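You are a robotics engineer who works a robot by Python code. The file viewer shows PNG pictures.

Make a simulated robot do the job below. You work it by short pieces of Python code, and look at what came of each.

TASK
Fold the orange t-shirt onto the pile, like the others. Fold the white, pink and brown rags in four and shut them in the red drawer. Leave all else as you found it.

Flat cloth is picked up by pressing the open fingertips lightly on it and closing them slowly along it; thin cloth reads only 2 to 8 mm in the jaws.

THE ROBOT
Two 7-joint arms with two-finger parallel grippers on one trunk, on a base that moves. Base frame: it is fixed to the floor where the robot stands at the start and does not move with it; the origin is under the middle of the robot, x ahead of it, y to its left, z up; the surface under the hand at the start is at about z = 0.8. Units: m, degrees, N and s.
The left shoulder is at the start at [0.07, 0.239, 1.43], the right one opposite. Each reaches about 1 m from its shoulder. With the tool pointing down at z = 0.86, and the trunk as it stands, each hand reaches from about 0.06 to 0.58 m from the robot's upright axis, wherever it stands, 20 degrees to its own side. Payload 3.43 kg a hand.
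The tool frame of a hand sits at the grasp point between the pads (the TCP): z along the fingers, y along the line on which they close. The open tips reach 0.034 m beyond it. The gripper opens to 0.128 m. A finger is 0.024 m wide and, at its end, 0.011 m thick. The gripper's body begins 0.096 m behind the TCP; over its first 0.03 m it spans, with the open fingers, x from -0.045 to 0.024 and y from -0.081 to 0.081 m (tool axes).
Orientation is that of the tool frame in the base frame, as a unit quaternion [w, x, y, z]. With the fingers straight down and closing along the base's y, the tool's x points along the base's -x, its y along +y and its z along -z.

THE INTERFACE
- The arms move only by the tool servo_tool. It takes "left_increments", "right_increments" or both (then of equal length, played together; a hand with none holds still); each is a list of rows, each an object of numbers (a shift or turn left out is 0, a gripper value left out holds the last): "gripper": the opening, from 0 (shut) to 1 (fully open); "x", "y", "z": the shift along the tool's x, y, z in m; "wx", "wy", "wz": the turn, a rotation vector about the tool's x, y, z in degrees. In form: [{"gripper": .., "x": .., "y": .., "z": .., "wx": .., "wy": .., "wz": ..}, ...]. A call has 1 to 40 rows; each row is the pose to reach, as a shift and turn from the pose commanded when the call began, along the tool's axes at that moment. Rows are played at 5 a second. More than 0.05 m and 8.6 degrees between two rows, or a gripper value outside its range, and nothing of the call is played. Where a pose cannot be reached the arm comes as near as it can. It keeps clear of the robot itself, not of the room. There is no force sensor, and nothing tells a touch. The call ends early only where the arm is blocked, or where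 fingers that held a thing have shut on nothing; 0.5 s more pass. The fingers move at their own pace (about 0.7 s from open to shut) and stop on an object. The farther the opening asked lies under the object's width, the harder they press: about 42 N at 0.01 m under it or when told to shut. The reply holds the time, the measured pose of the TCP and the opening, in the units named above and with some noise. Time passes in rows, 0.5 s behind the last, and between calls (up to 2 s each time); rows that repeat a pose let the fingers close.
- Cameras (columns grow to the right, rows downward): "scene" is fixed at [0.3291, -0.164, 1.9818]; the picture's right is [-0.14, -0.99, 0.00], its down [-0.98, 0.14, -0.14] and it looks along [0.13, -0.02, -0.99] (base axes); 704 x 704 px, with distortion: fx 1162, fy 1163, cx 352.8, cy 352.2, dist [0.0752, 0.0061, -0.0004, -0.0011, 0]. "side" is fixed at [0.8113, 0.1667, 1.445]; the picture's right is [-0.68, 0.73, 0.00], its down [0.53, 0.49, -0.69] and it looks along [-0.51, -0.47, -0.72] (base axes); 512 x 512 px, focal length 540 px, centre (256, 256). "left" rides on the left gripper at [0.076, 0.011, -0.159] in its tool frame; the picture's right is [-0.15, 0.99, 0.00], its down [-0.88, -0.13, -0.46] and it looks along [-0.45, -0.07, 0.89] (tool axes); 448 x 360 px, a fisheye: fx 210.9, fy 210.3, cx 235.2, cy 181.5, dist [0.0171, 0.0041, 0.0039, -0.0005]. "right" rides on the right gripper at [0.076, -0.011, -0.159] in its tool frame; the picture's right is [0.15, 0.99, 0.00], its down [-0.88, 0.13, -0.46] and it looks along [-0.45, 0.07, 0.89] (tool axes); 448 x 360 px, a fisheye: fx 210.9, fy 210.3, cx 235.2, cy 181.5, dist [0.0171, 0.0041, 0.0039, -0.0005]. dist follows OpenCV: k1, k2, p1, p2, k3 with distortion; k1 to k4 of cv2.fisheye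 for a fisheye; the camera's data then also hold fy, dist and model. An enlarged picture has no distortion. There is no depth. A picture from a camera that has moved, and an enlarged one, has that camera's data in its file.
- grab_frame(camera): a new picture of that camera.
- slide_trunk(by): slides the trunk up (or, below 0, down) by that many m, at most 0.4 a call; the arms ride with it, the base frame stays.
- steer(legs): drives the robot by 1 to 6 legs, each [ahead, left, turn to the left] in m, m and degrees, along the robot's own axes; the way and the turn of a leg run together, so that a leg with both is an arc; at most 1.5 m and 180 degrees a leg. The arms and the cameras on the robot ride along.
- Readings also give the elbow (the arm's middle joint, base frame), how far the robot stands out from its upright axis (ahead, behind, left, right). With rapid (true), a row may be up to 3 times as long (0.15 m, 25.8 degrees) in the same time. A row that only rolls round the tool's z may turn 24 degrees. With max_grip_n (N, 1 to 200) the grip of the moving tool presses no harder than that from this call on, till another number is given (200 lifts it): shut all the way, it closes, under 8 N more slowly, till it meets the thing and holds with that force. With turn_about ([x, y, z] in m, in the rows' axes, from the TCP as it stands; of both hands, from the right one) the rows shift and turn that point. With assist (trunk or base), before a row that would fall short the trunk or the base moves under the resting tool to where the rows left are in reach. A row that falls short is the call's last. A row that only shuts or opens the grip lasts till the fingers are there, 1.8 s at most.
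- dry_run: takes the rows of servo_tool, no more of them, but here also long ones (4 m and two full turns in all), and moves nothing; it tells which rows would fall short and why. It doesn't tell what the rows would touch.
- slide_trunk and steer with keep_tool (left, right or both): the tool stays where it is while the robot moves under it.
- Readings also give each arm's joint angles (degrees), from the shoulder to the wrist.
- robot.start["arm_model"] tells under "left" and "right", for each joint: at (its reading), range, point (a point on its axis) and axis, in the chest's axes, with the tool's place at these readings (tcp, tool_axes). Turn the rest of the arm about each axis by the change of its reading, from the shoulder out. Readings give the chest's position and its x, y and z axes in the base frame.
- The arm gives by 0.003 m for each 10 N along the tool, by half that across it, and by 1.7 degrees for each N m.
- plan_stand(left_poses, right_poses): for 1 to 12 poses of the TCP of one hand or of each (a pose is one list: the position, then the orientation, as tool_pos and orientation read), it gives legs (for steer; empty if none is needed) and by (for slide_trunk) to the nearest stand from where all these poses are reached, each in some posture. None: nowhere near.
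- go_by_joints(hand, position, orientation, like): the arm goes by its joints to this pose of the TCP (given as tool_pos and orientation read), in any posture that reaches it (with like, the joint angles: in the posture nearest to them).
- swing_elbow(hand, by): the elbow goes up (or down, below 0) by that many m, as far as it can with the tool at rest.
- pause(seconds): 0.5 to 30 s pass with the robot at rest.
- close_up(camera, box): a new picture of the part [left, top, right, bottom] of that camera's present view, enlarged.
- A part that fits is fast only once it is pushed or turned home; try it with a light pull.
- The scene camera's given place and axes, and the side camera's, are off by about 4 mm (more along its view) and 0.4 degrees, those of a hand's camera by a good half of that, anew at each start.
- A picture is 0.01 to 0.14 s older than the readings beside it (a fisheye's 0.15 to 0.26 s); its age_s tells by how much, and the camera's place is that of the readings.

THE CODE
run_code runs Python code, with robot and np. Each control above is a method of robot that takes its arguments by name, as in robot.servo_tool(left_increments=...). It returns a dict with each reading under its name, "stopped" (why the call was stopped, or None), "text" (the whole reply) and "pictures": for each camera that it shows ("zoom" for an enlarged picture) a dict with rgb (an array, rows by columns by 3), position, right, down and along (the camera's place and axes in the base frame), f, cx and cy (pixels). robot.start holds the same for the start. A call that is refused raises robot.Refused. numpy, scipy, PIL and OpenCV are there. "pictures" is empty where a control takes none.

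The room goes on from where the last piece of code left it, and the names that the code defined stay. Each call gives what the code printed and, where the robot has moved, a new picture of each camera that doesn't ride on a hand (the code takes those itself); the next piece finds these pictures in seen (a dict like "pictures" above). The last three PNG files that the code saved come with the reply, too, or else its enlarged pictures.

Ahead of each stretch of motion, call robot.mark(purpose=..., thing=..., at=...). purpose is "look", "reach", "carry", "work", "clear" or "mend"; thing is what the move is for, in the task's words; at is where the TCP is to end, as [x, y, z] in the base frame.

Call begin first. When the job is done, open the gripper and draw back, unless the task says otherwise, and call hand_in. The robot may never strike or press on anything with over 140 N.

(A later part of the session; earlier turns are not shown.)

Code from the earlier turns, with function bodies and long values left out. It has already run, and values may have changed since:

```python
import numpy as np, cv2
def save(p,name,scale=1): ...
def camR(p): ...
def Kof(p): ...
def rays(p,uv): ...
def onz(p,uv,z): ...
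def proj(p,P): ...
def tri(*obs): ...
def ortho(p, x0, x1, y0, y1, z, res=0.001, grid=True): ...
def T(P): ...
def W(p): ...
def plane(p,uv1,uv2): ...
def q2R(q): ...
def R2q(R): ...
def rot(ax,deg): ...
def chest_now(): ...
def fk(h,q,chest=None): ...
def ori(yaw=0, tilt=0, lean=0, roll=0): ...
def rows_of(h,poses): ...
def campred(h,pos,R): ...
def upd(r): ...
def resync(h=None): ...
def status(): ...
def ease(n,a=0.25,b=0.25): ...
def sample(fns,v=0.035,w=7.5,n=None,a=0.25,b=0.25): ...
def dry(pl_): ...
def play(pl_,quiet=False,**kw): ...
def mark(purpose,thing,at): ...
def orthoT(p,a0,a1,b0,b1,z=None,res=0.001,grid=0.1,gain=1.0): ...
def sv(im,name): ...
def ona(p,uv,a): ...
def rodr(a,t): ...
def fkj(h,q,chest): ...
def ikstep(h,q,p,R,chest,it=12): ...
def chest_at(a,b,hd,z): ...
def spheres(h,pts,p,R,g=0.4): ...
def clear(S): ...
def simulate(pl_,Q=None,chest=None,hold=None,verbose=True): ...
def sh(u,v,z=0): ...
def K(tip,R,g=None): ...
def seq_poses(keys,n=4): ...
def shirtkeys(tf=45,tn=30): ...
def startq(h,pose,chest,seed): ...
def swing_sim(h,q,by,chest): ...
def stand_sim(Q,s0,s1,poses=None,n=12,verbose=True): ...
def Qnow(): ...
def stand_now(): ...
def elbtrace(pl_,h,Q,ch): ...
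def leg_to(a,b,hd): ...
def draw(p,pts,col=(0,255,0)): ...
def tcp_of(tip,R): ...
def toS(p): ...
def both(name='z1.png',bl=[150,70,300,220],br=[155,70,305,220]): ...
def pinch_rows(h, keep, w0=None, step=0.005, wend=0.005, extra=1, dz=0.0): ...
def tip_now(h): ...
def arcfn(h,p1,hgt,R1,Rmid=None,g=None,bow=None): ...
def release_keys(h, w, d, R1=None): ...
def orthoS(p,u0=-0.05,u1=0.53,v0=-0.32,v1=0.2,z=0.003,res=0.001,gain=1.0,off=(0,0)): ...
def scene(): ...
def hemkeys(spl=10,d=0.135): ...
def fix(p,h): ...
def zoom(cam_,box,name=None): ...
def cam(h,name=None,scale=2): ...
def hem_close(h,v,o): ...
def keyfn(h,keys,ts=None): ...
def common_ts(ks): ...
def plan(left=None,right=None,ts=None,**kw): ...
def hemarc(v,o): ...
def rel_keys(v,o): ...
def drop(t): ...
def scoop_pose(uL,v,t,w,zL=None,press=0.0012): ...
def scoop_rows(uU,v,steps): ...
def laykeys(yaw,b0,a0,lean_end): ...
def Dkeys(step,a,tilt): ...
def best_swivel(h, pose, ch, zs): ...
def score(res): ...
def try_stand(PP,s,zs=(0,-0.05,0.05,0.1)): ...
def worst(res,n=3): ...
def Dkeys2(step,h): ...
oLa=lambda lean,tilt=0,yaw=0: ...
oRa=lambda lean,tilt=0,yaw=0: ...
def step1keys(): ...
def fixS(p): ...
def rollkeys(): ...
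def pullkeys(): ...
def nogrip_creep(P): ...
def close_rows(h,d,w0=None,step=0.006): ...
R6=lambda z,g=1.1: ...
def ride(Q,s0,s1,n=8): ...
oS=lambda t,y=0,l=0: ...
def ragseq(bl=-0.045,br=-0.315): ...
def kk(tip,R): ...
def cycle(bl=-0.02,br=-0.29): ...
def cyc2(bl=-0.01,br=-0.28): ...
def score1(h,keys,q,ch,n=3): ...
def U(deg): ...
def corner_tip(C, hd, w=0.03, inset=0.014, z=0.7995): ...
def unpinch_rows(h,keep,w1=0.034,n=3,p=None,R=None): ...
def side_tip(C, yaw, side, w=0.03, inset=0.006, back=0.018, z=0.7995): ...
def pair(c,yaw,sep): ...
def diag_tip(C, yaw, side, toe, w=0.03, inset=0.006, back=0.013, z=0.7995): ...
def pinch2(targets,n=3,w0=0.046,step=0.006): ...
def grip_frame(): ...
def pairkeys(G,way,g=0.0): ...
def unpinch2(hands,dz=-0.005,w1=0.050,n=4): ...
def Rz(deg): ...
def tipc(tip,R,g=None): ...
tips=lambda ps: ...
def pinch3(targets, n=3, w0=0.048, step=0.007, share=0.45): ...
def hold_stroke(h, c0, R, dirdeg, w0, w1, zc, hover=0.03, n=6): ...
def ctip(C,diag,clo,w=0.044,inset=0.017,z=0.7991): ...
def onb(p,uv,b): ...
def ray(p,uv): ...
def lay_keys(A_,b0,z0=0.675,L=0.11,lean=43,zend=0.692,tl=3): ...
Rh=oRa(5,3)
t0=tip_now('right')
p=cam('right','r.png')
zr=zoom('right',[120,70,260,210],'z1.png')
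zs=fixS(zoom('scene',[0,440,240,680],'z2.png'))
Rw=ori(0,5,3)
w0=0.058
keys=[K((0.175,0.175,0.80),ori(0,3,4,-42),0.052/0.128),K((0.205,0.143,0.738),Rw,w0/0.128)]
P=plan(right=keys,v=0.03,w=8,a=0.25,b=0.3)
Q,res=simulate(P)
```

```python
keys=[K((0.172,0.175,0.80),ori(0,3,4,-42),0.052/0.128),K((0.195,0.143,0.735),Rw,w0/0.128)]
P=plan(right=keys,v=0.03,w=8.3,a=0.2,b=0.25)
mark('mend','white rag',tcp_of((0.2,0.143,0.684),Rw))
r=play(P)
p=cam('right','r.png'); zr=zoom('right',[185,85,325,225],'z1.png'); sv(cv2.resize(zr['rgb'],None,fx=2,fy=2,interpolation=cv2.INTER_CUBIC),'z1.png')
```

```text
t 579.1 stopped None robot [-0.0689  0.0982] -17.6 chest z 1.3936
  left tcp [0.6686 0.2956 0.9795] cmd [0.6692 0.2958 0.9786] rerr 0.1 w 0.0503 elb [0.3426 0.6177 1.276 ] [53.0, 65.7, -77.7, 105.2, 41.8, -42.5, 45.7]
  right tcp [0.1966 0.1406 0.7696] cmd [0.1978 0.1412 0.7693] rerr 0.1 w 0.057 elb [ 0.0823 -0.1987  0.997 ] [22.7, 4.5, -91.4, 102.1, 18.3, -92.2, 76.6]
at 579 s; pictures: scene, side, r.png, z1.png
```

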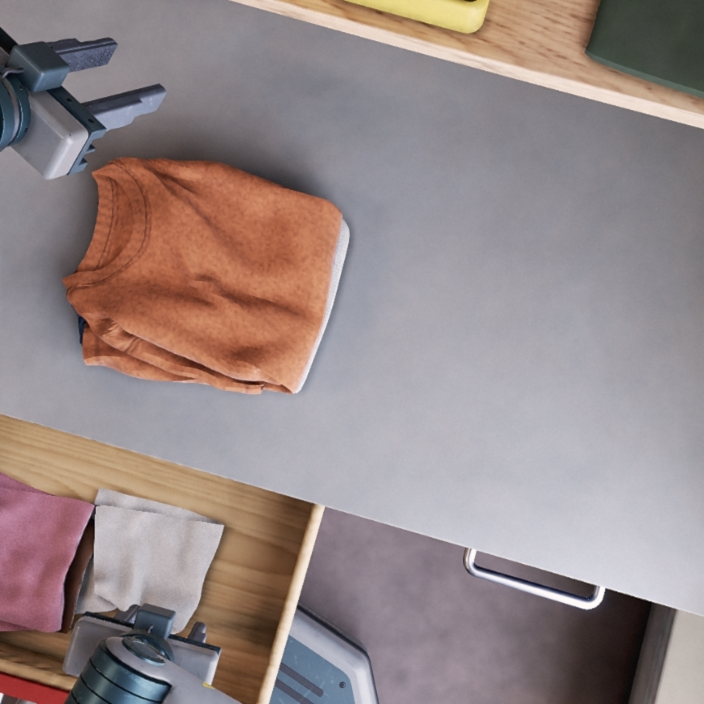

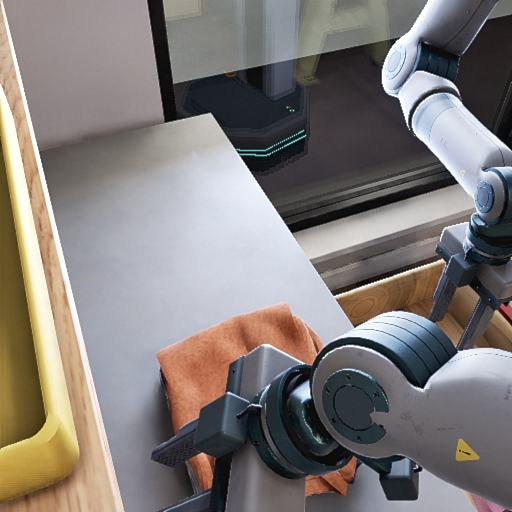

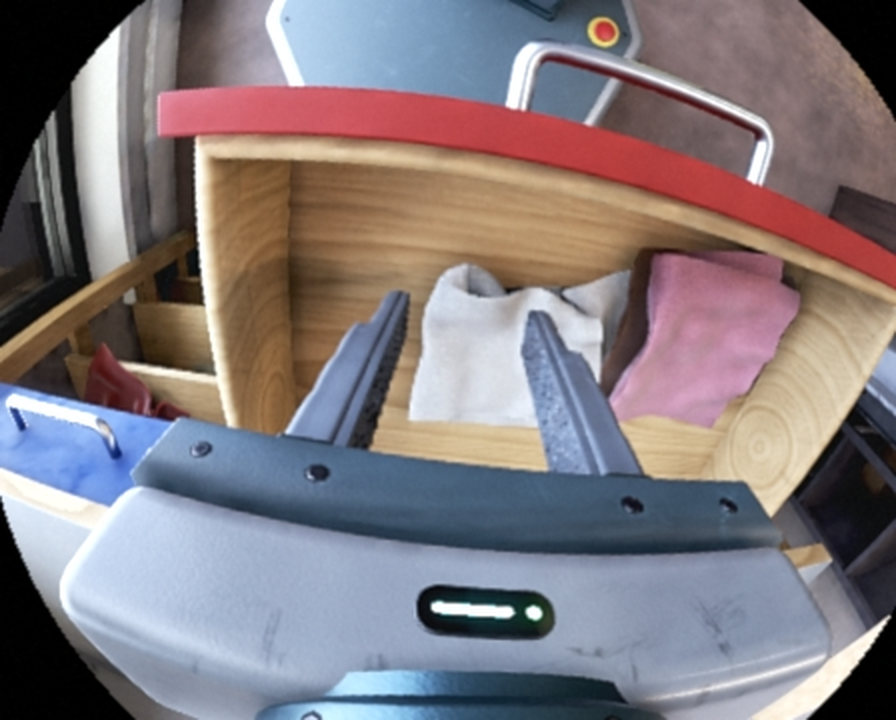

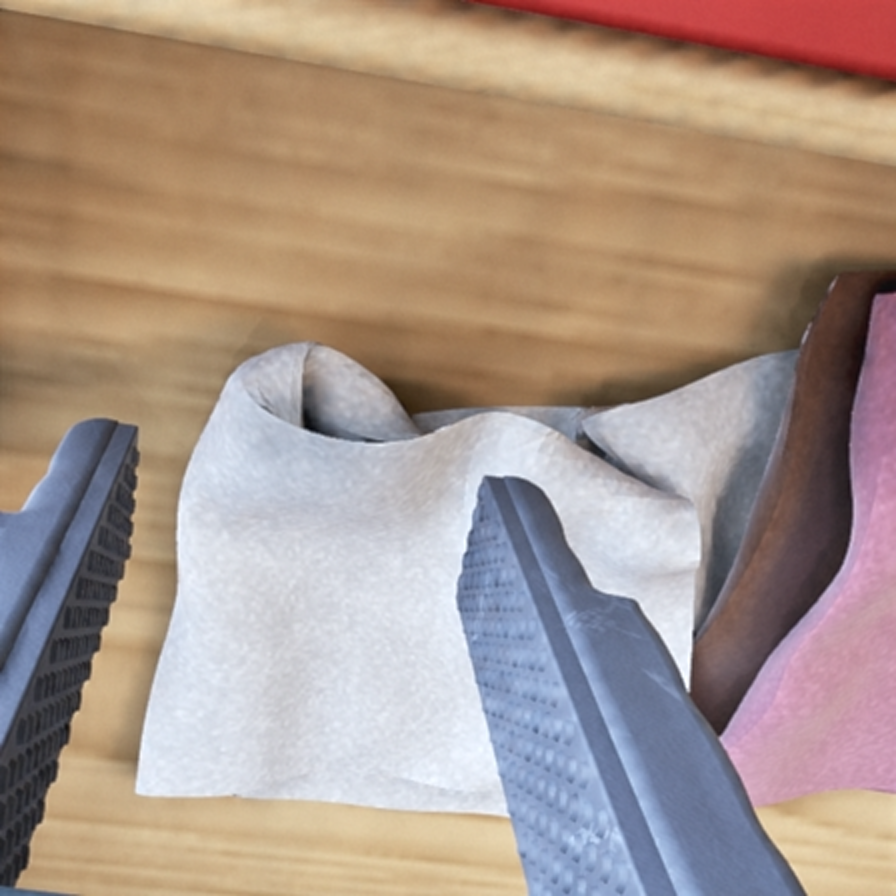

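```python
tp=np.array([0.200,0.142,0.6845])
P=plan(right=[K(tp+[0,0,0.018],Rw,w0/0.128),K(tp,Rw,w0/0.128)],n=4,a=0.2,b=0.6)
p_=P['right'][-1][0]; y_=Rw[:,1]*np.sign(Rw[:,1]@W(U(90)))
ws=list(np.linspace(w0,0.008,7)[1:])+[0.0]
ps=[p_+y_*0.4*(w0-max(w,0.004))/2 for w in ws]; ps.append(ps[-1]+np.array([0,0,0.0012]))
P['right']+=[(q,Rw,w/0.128) for q,w in zip(ps,[w0]+ws)]
Q,res=simulate(P)
r=play(P)
p=cam('right','r.png'); zr=zoom('right',[185,85,325,225],'z1.png'); sv(cv2.resize(zr['rgb'],None,fx=2,fy=2,interpolation=cv2.INTER_CUBIC),'z1.png')
```

```text
sim 12 rows: {'right drawerR': (0.045, 3, 'body'), 'right trunk': (0.013, 0, '')}
   right [ 21.   3. -92.  93.  17. -85.  75.] elbow [ 0.078  -0.18    0.9949]
t 582.4 stopped None robot [-0.0689  0.0982] -17.6 chest z 1.3942
  left tcp [0.6686 0.2956 0.9794] cmd [0.6692 0.2958 0.9786] rerr 0.1 w 0.0503 elb [0.3426 0.6177 1.276 ] [52.9, 65.7, -77.7, 105.1, 41.7, -42.5, 45.7]
  right tcp [0.2016 0.1505 0.7209] cmd [0.2028 0.151  0.7206] rerr 0.2 w 0.003 elb [ 0.0785 -0.1829  0.995 ] [21.5, 2.7, -92.5, 92.4, 17.2, -84.5, 75.0]
at 582 s; pictures: scene, side, r.png, z1.png
```

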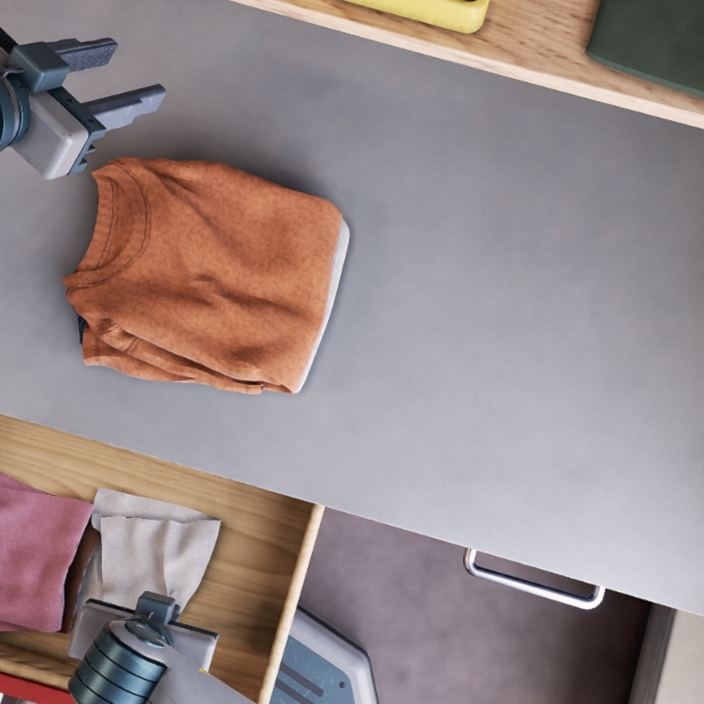

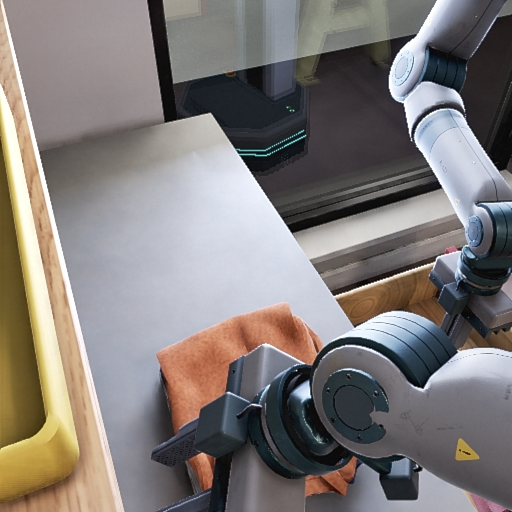

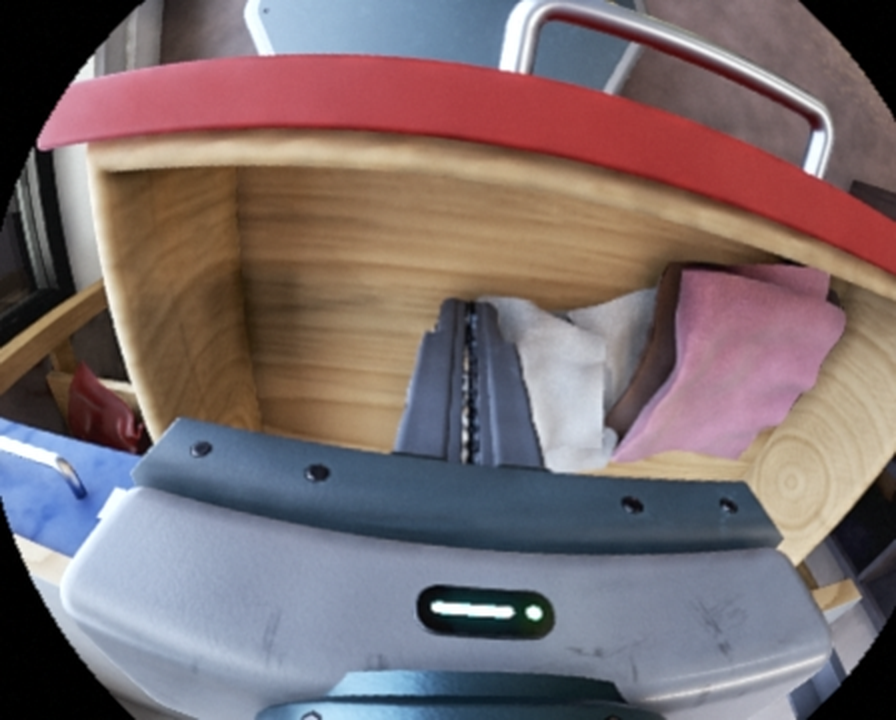

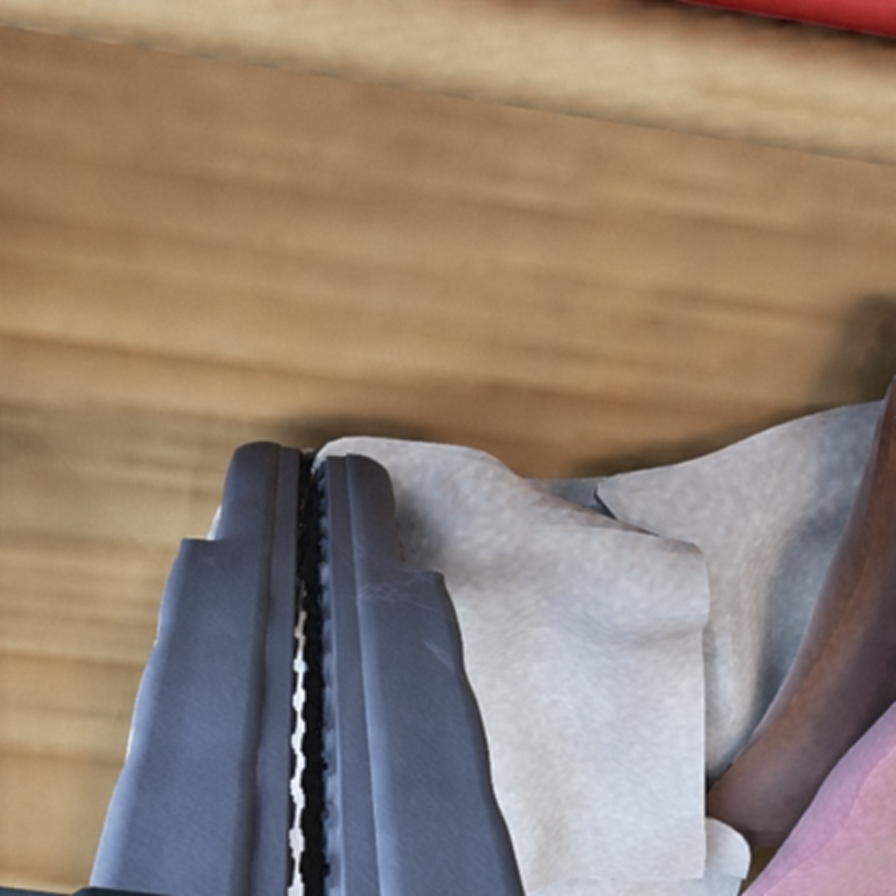

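```python
t0=tip_now('right'); print(t0)
P=plan(right=[K(t0+[0.002,-0.003,0.028],Rw),K(t0+[0.005,-0.014,0.05],Rw)],v=0.014,a=0.3,b=0.4)
r=play(P)
p=cam('right','r.png'); zr=zoom('right',[185,85,325,225],'z1.png'); sv(cv2.resize(zr['rgb'],None,fx=2,fy=2,interpolation=cv2.INTER_CUBIC),'z1.png')
zs=fixS(zoom('scene',[40,460,240,660],'z2.png'))
```

```text
[0.2    0.1528 0.6863]
t 583.9 stopped None robot [-0.0689  0.0982] -17.6 chest z 1.3938
  left tcp [0.6685 0.2954 0.9795] cmd [0.6692 0.2958 0.9786] rerr 0.1 w 0.0503 elb [0.3426 0.6177 1.276 ] [52.9, 65.7, -77.7, 105.2, 41.7, -42.5, 45.7]
  right tcp [0.2071 0.136  0.7706] cmd [0.2078 0.137  0.7706] rerr 0.2 w 0.003 elb [ 0.0902 -0.2017  1.001 ] [23.9, 4.6, -91.0, 101.6, 19.7, -91.8, 76.1]
at 584 s; pictures: scene, side, r.png, z1.png, z2.png
```

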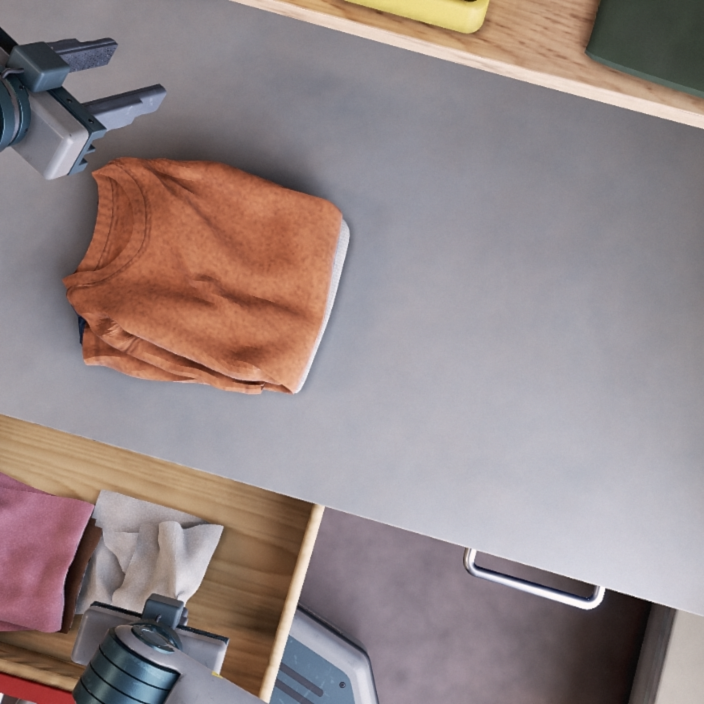

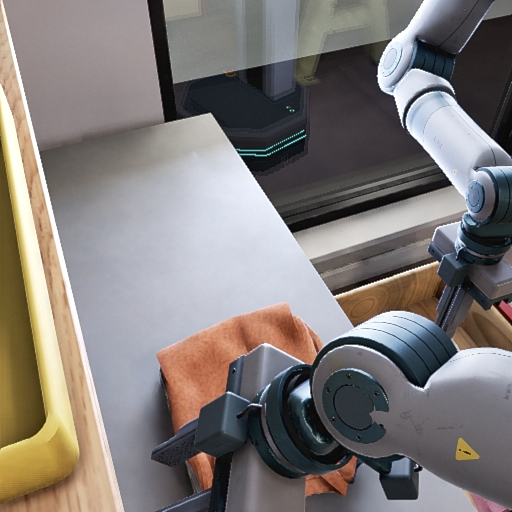

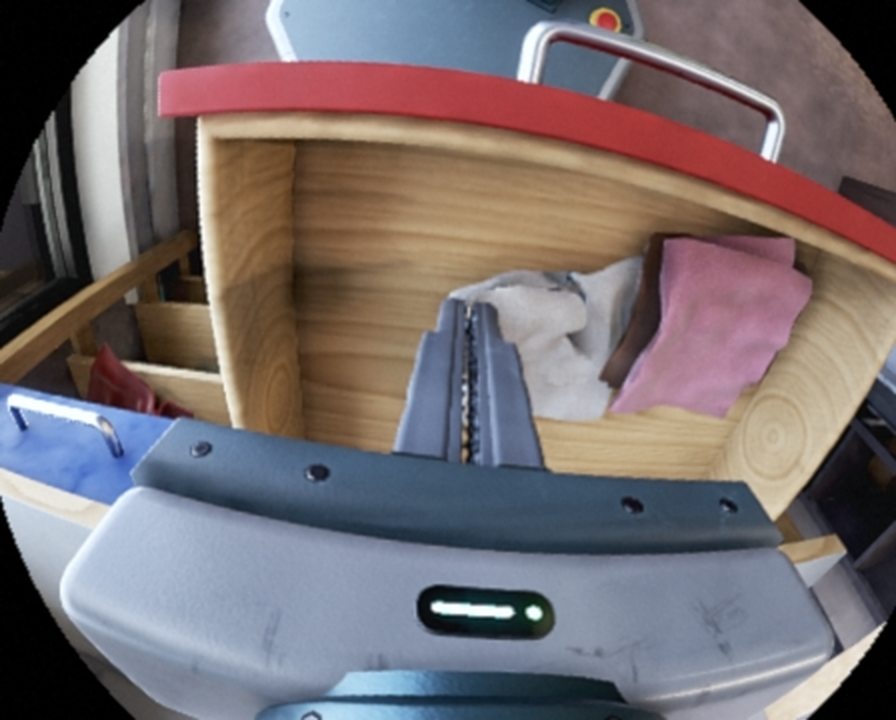

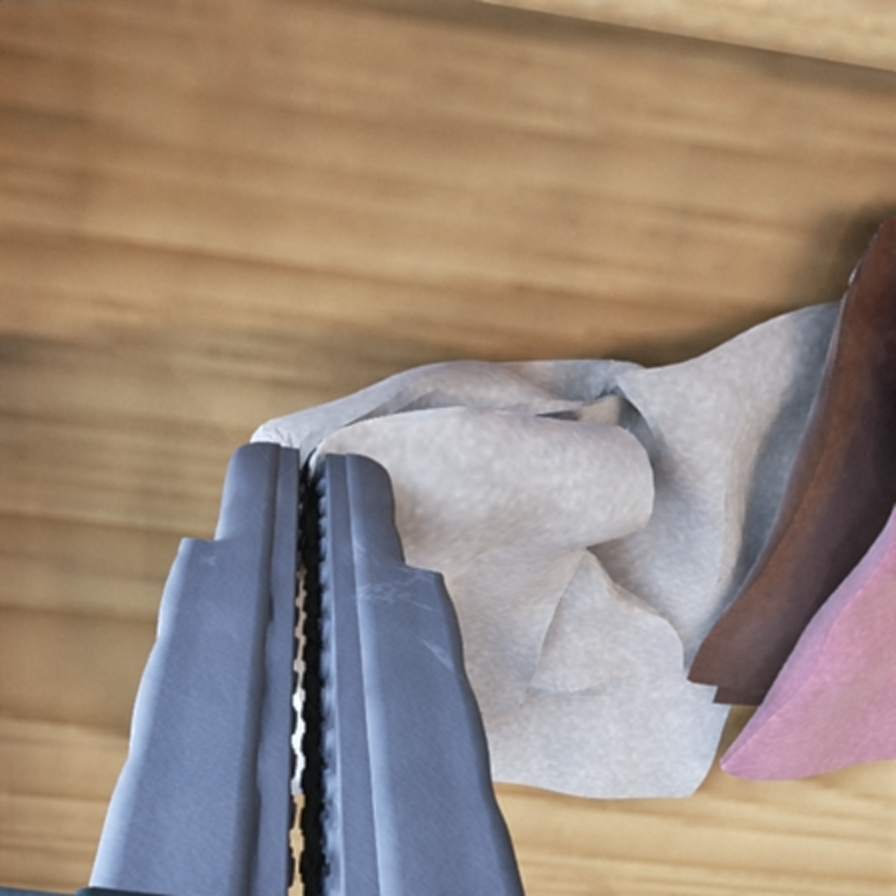

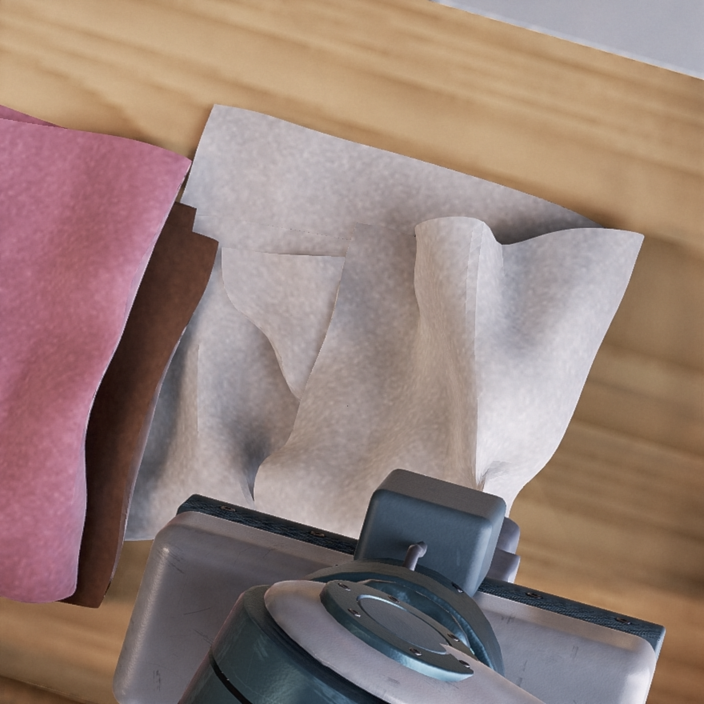

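```python
P=plan(right=[K((0.208,0.155,0.728),ori(0,5,6)),K((0.208,0.174,0.705),ori(0,5,6)),K((0.207,0.174,0.684),ori(0,5,1))],v=0.012,a=0.3,b=0.4)
r=play(P)
p=cam('right','r.png'); zr=zoom('right',[175,85,315,225],'z1.png'); sv(cv2.resize(zr['rgb'],None,fx=2,fy=2,interpolation=cv2.INTER_CUBIC),'z1.png')
zs=fixS(zoom('scene',[40,460,240,660],'z2.png'))
```

```text
t 586.3 stopped None robot [-0.069   0.0982] -17.6 chest z 1.3935
  left tcp [0.6685 0.2954 0.9795] cmd [0.6692 0.2958 0.9786] rerr 0.2 w 0.0503 elb [0.3426 0.6177 1.276 ] [53.0, 65.7, -77.7, 105.2, 41.8, -42.6, 45.7]
  right tcp [0.2086 0.1726 0.719 ] cmd [0.2098 0.1734 0.7184] rerr 0.2 w 0.003 elb [ 0.0878 -0.1546  0.996 ] [21.7, -1.4, -93.2, 88.0, 16.9, -85.7, 75.5]
at 586 s; pictures: scene, side, r.png, z1.png, z2.png
```

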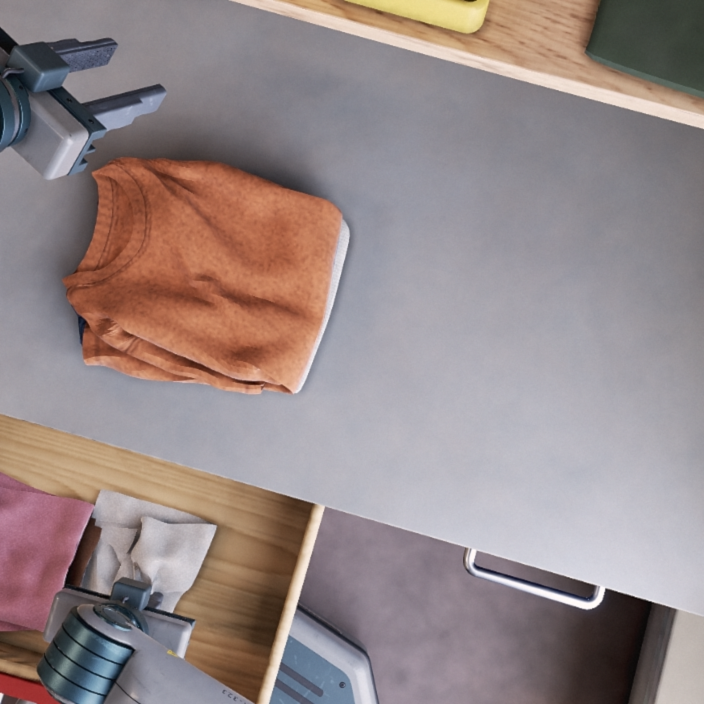

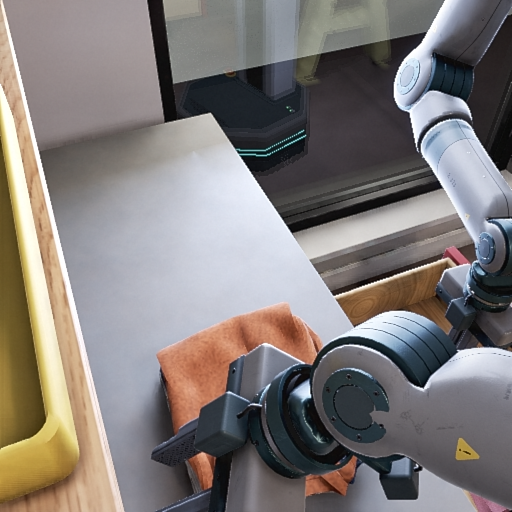

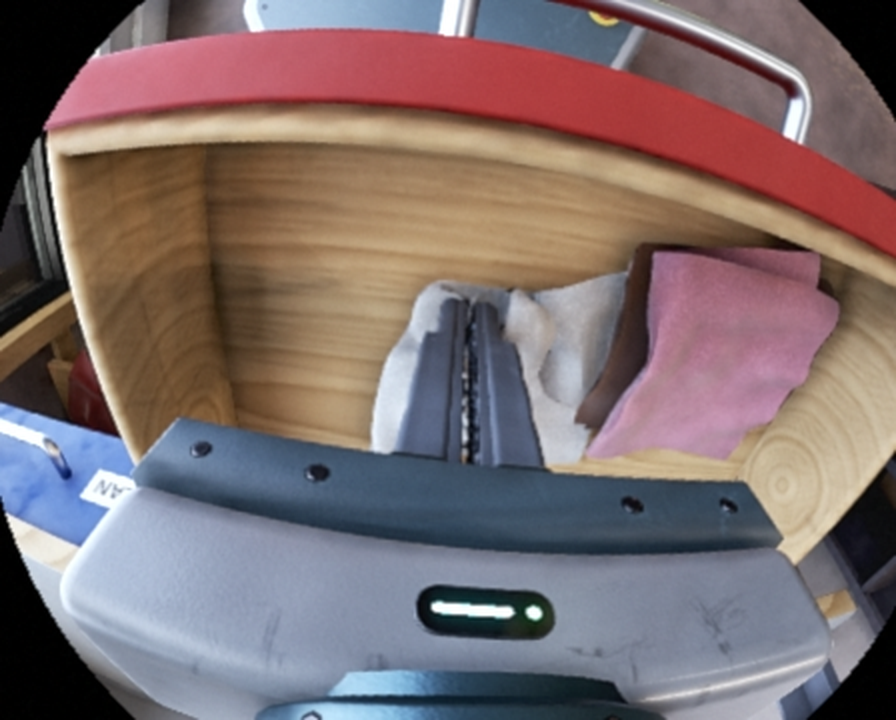

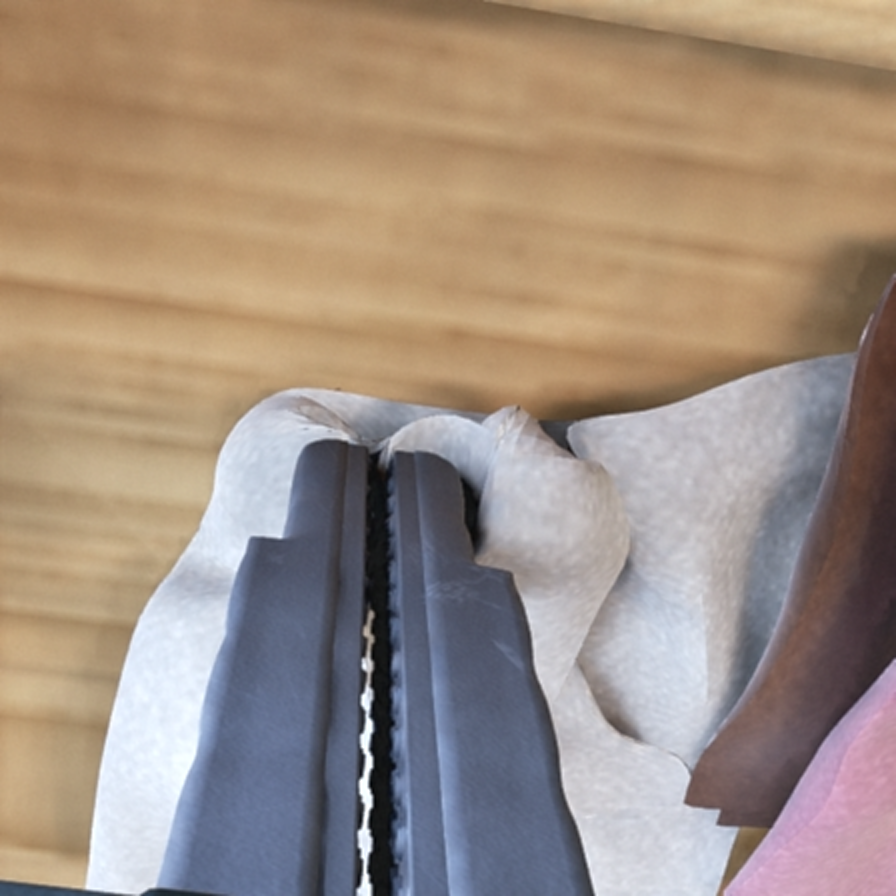

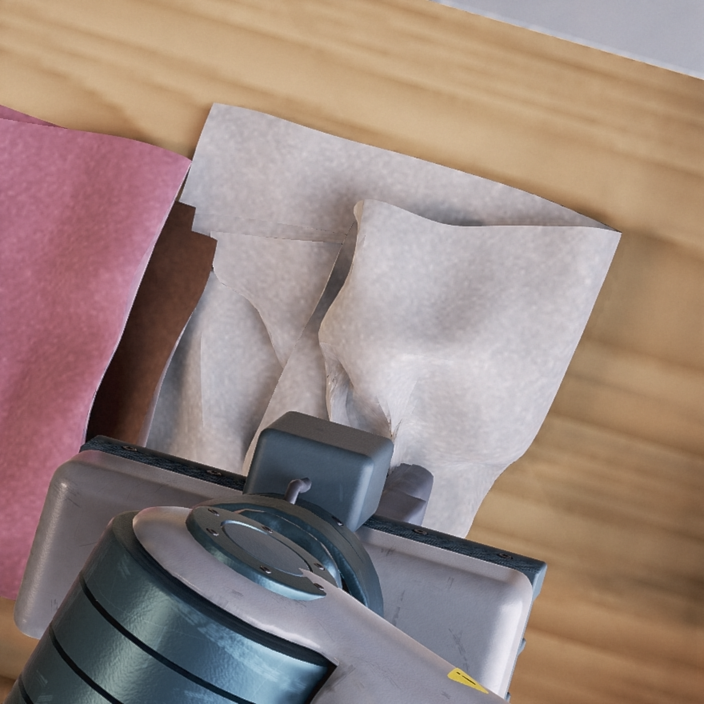

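```python
keys=[K((0.212,0.125,0.712),ori(0,5,2)),K((0.218,0.075,0.775),ori(0,5,0)),K((0.228,0.06,0.87),ori(0,7,4)),K((0.265,0.01,0.99),ori(0,14,14)),K((0.40,-0.11,1.055),ori(0,24,18))]
P=plan(right=keys,v=0.032,a=0.35,b=0.25); Q,res=simulate(P); print({k:v for k,v in res.items() if 'drawerR' in k or 'glass' in k or 'lim' in k}); r_=dry(P)
```

```text
sim 25 rows: {'right ik': (-0.007, 17, ''), 'right lim': (3.507, 15, 'j4'), 'right trunk': (0.025, 3, '')}
   right [ 44.  34. -51. 131.  53. -92.  60.] elbow [ 0.1204 -0.4316  1.1438]
{'right lim': (3.507, 15, 'j4'), 'right glass': (0.108, 24, 'up'), 'right drawerR': (0.06, 3, 'body')}
25 rows: every row is in reach
at 586 s; pictures: scene, side
```

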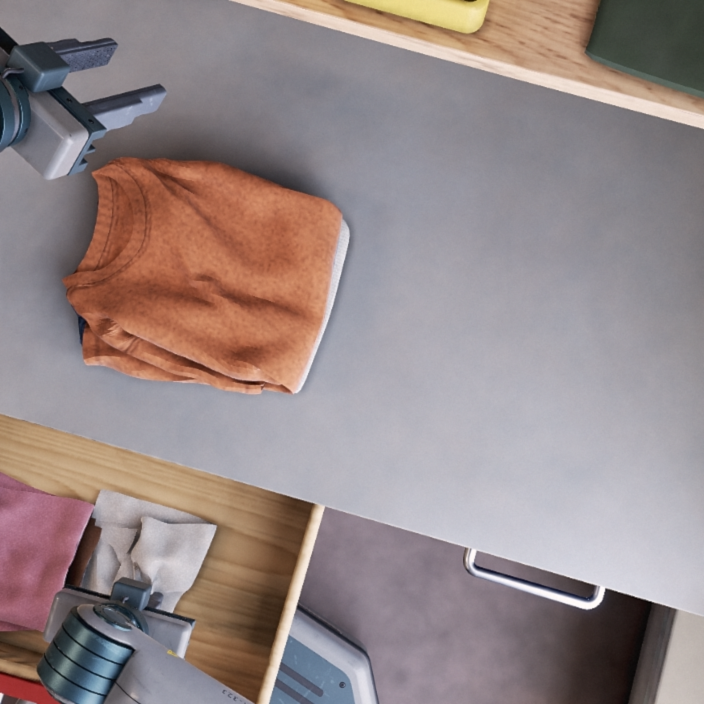

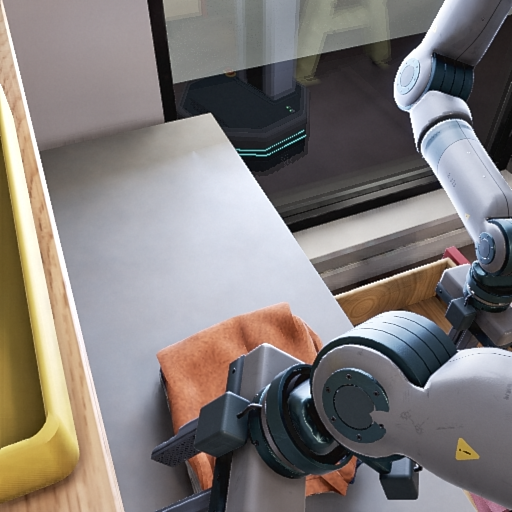

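```python
keys=[K((0.214,0.125,0.712),ori(0,5,2)),K((0.225,0.078,0.775),ori(0,4,0)),K((0.248,0.065,0.87),ori(0,3,2)),K((0.305,0.035,0.99),ori(0,2,8)),K((0.45,-0.11,1.06),ori(0,12,14))]
P=plan(right=keys,v=0.032,a=0.35,b=0.25); Q,res=simulate(P); print({k:v for k,v in res.items() if 'drawerR' in k or 'glass' in k or 'lim' in k or 'ik' in k})
if res['right ik'][0]>-0.002:
    mark('mend','white rag',T(P['right'][-1][0]))
    r=play(P); p=cam('right','r.png'); pl2=cam('left','l.png')
    uv=proj(seen['side'],W(tip_now('right'))[None])[0]; z=zoom('side',[int(uv[0]-110),int(uv[1]-40),int(uv[0]+120),int(uv[1]+190)],'z1.png')
```

```text
sim 26 rows: {'right lim': (3.398, 15, 'j6'), 'right trunk': (0.026, 3, '')}
   right [ 54.  26. -53. 113.  64. -99.  54.] elbow [ 0.1939 -0.3992  1.1787]
{'right ik': (-0.0, 25, ''), 'right lim': (3.398, 15, 'j6'), 'right glass': (0.141, 25, 'up'), 'right drawerR': (0.06, 3, 'body')}
t 592.0 stopped None robot [-0.0689  0.0982] -17.6 chest z 1.3939
  left tcp [0.6685 0.2957 0.9795] cmd [0.6692 0.2958 0.9786] rerr 0.1 w 0.0503 elb [0.3418 0.6196 1.277 ] [52.9, 65.9, -77.7, 105.3, 41.7, -42.3, 45.7]
  right tcp [ 0.4523 -0.1203  1.0948] cmd [ 0.4537 -0.1186  1.0945] rerr 0.3 w 0.003 elb [ 0.201 -0.437  1.234] [63.5, 30.7, -66.9, 113.8, 68.7, -88.3, 59.3]
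at 593 s; pictures: scene, side, r.png, l.png, z1.png
```

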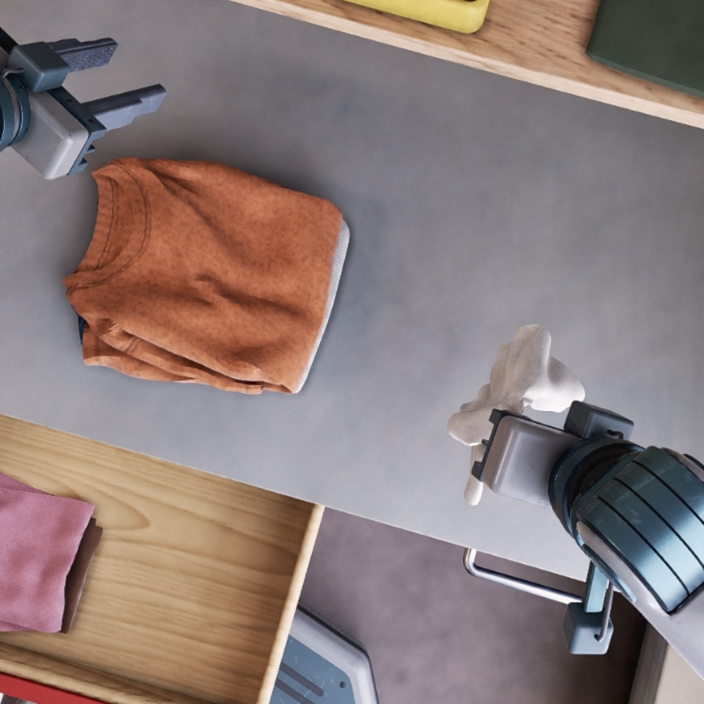

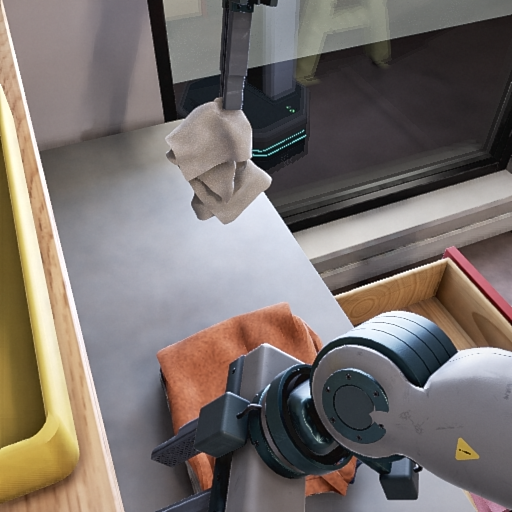

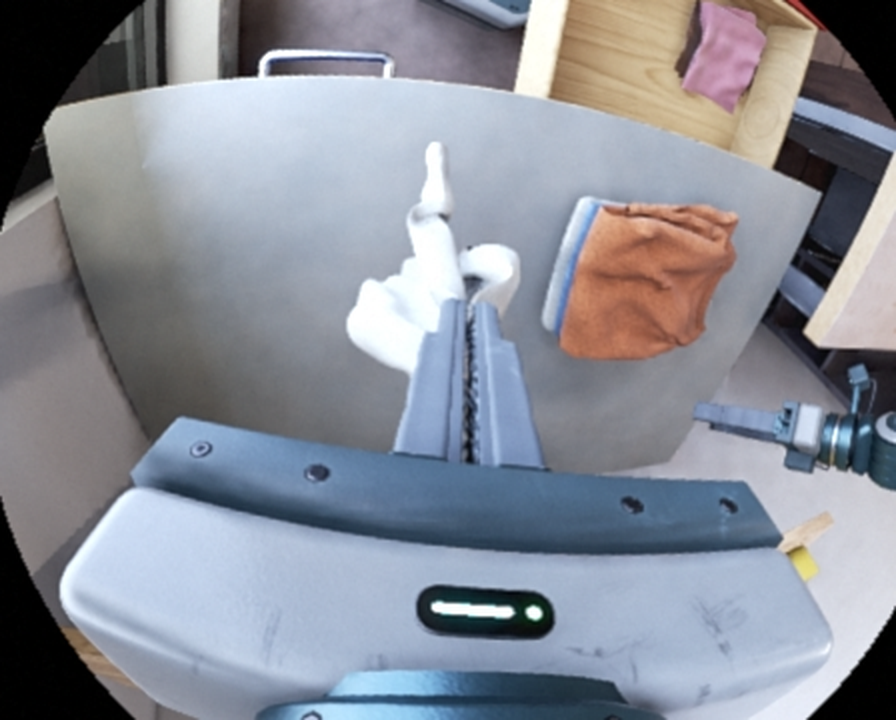

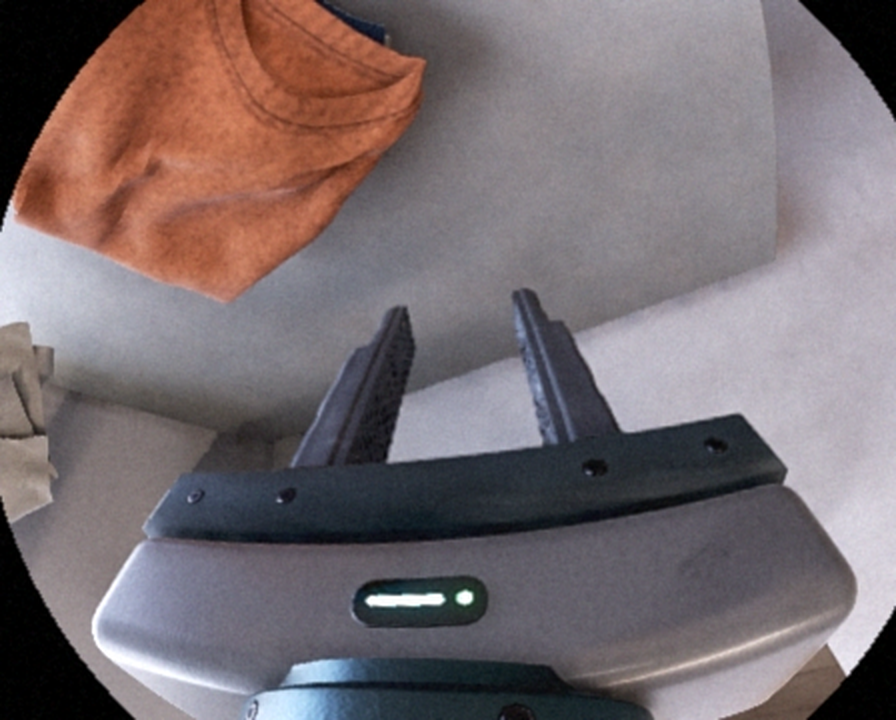

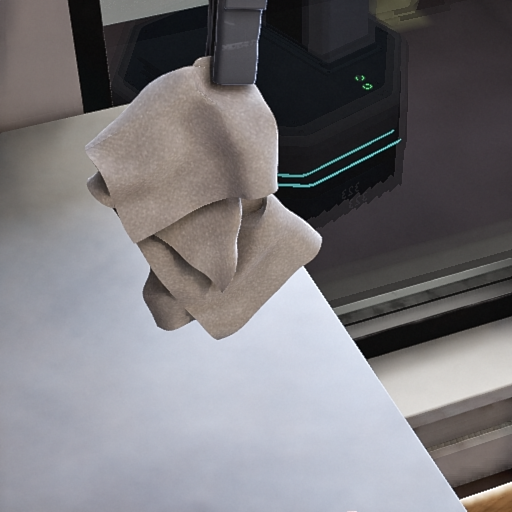

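```python
zs=fixS(zoom('scene',[430,310,640,520],'z2.png'))
zl=zoom('left',[0,140,70,290],'z3.png'); sv(cv2.resize(zl['rgb'],None,fx=1.6,fy=1.6,interpolation=cv2.INTER_CUBIC),'z3.png')
def onb(p,uv,b):
    r_=T(rays(p,[uv])[0]); o=T(np.array(p['position'])); return o+r_*(b-o[1])/r_[1]
for nm,uv in dict(A=(87,148),A2=(88,185),L4c=(135,243),Tn=(277,190),L3c=(222,292),Bn=(322,240),L2c=(217,338),L1c=(160,330)).items():
    print(nm,onb(z,uv,-0.10)-tip_now('right'),onb(z,uv,-0.14)-tip_now('right'))
```

```text
A [ 0.1018  0.01   -0.0078] [ 0.0935 -0.03   -0.0348]
A2 [ 0.1043  0.01   -0.0328] [ 0.0962 -0.03   -0.0614]
L4c [ 0.0802  0.01   -0.0831] [ 0.0705 -0.03   -0.1152]
Tn [-0.0155  0.01   -0.0698] [-0.0318 -0.03   -0.101 ]
L3c [ 0.0248  0.01   -0.1414] [ 0.0113 -0.03   -0.1775]
Bn [-0.048   0.01   -0.1197] [-0.0665 -0.03   -0.1543]
L2c [ 0.0302  0.01   -0.1814] [ 0.017  -0.03   -0.2203]
L1c [ 0.07    0.01   -0.1599] [ 0.0596 -0.03   -0.1972]
at 593 s; pictures: z2.png, z3.png
```

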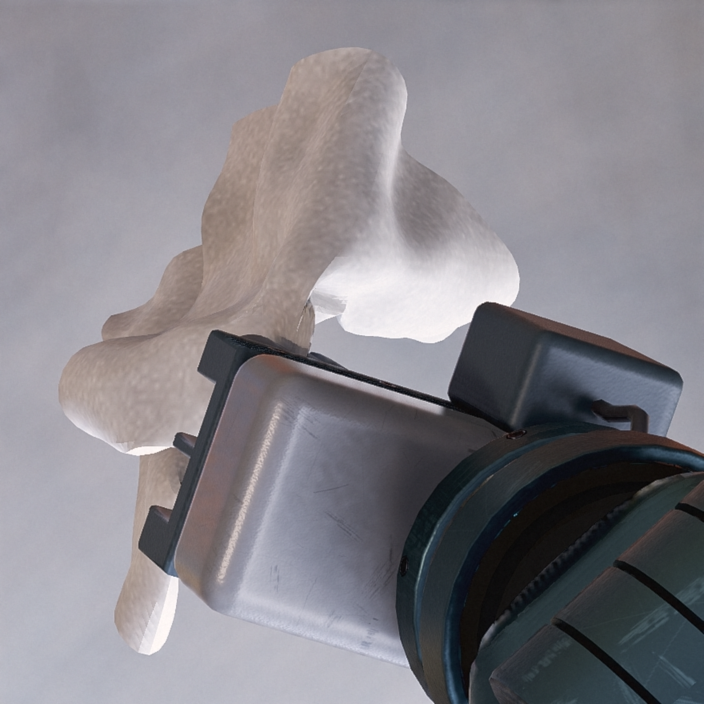

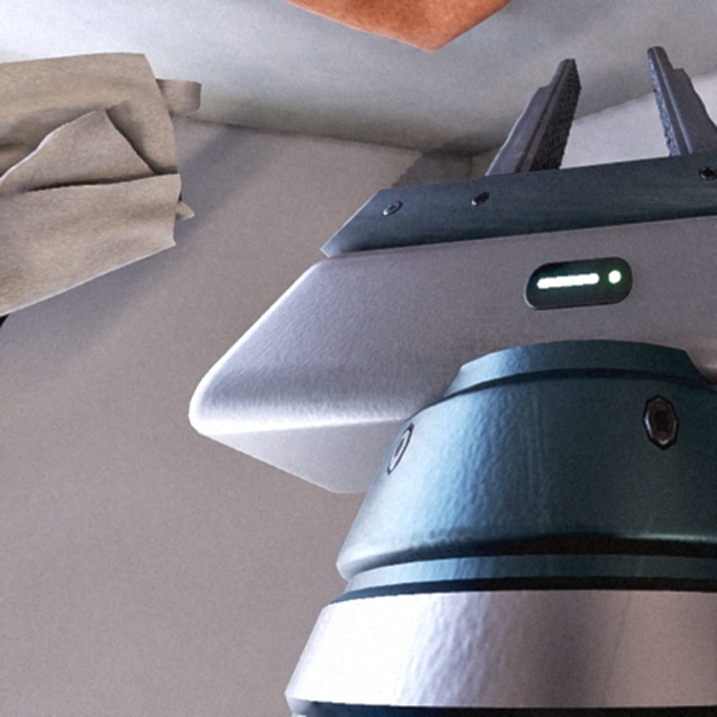

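```python
keys=[K((0.50,-0.24,1.04),ori(12,12,3)),K((0.518,-0.305,1.005),ori(20,12,-6)),K((0.503,-0.265,0.975),ori(20,12,-8)),K((0.482,-0.21,0.912),ori(20,12,-10)),K((0.466,-0.163,0.848),ori(20,12,-10)),K((0.46,-0.146,0.82),ori(20,12,-10))]
P=plan(right=keys,v=0.032,a=0.2,b=0.2)
pe,Re_,_=P['right'][-1]
P['right']+=[(pe+np.array([0,0,0.0005]),Re_,0.03/0.128),(pe+np.array([0,0,0.004]),Re_,0.044/0.128),(pe+np.array([0,0,0.02]),Re_,0.044/0.128),(pe+W([0.006,-0.008,0.042]),Re_,0.044/0.128),(pe+W([0.012,-0.018,0.055]),Re_,0.044/0.128)]
Q,res=simulate(P); print({k:v for k,v in res.items() if 'glass' in k or 'lim' in k or 'ik' in k or 'pile' in k})
if res['right ik'][0]>-0.002 and res['right glass'][0]>0:
    r=play(P); p=cam('right','r.png'); zs=fixS(zoom('scene',[490,270,704,484],'z2.png')); z=zoom('side',[90,130,280,320],'z1.png')
```

```text
sim 25 rows: {}
   right [ 56.  26. -83. 100.  43. -83.  36.] elbow [ 0.1962 -0.3951  1.1732]
{'right ik': (-0.0, 24, ''), 'right lim': (26.77, 1, 'j6'), 'right pile': (0.117, 19, 'body'), 'right glass': (0.07, 8, 'up')}
t 598.5 stopped None robot [-0.0689  0.0982] -17.6 chest z 1.3931
  left tcp [0.6687 0.2954 0.9794] cmd [0.6692 0.2958 0.9786] rerr 0.1 w 0.0503 elb [0.3418 0.6196 1.276 ] [52.9, 65.9, -77.7, 105.4, 41.8, -42.4, 45.7]
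  right tcp [ 0.4725 -0.1573  0.9105] cmd [ 0.4734 -0.1569  0.91  ] rerr 0.1 w 0.044 elb [ 0.1964 -0.3974  1.172 ] [55.9, 25.7, -82.8, 100.2, 43.2, -83.5, 36.0]
at 598 s; pictures: scene, side, r.png, z2.png, z1.png
```

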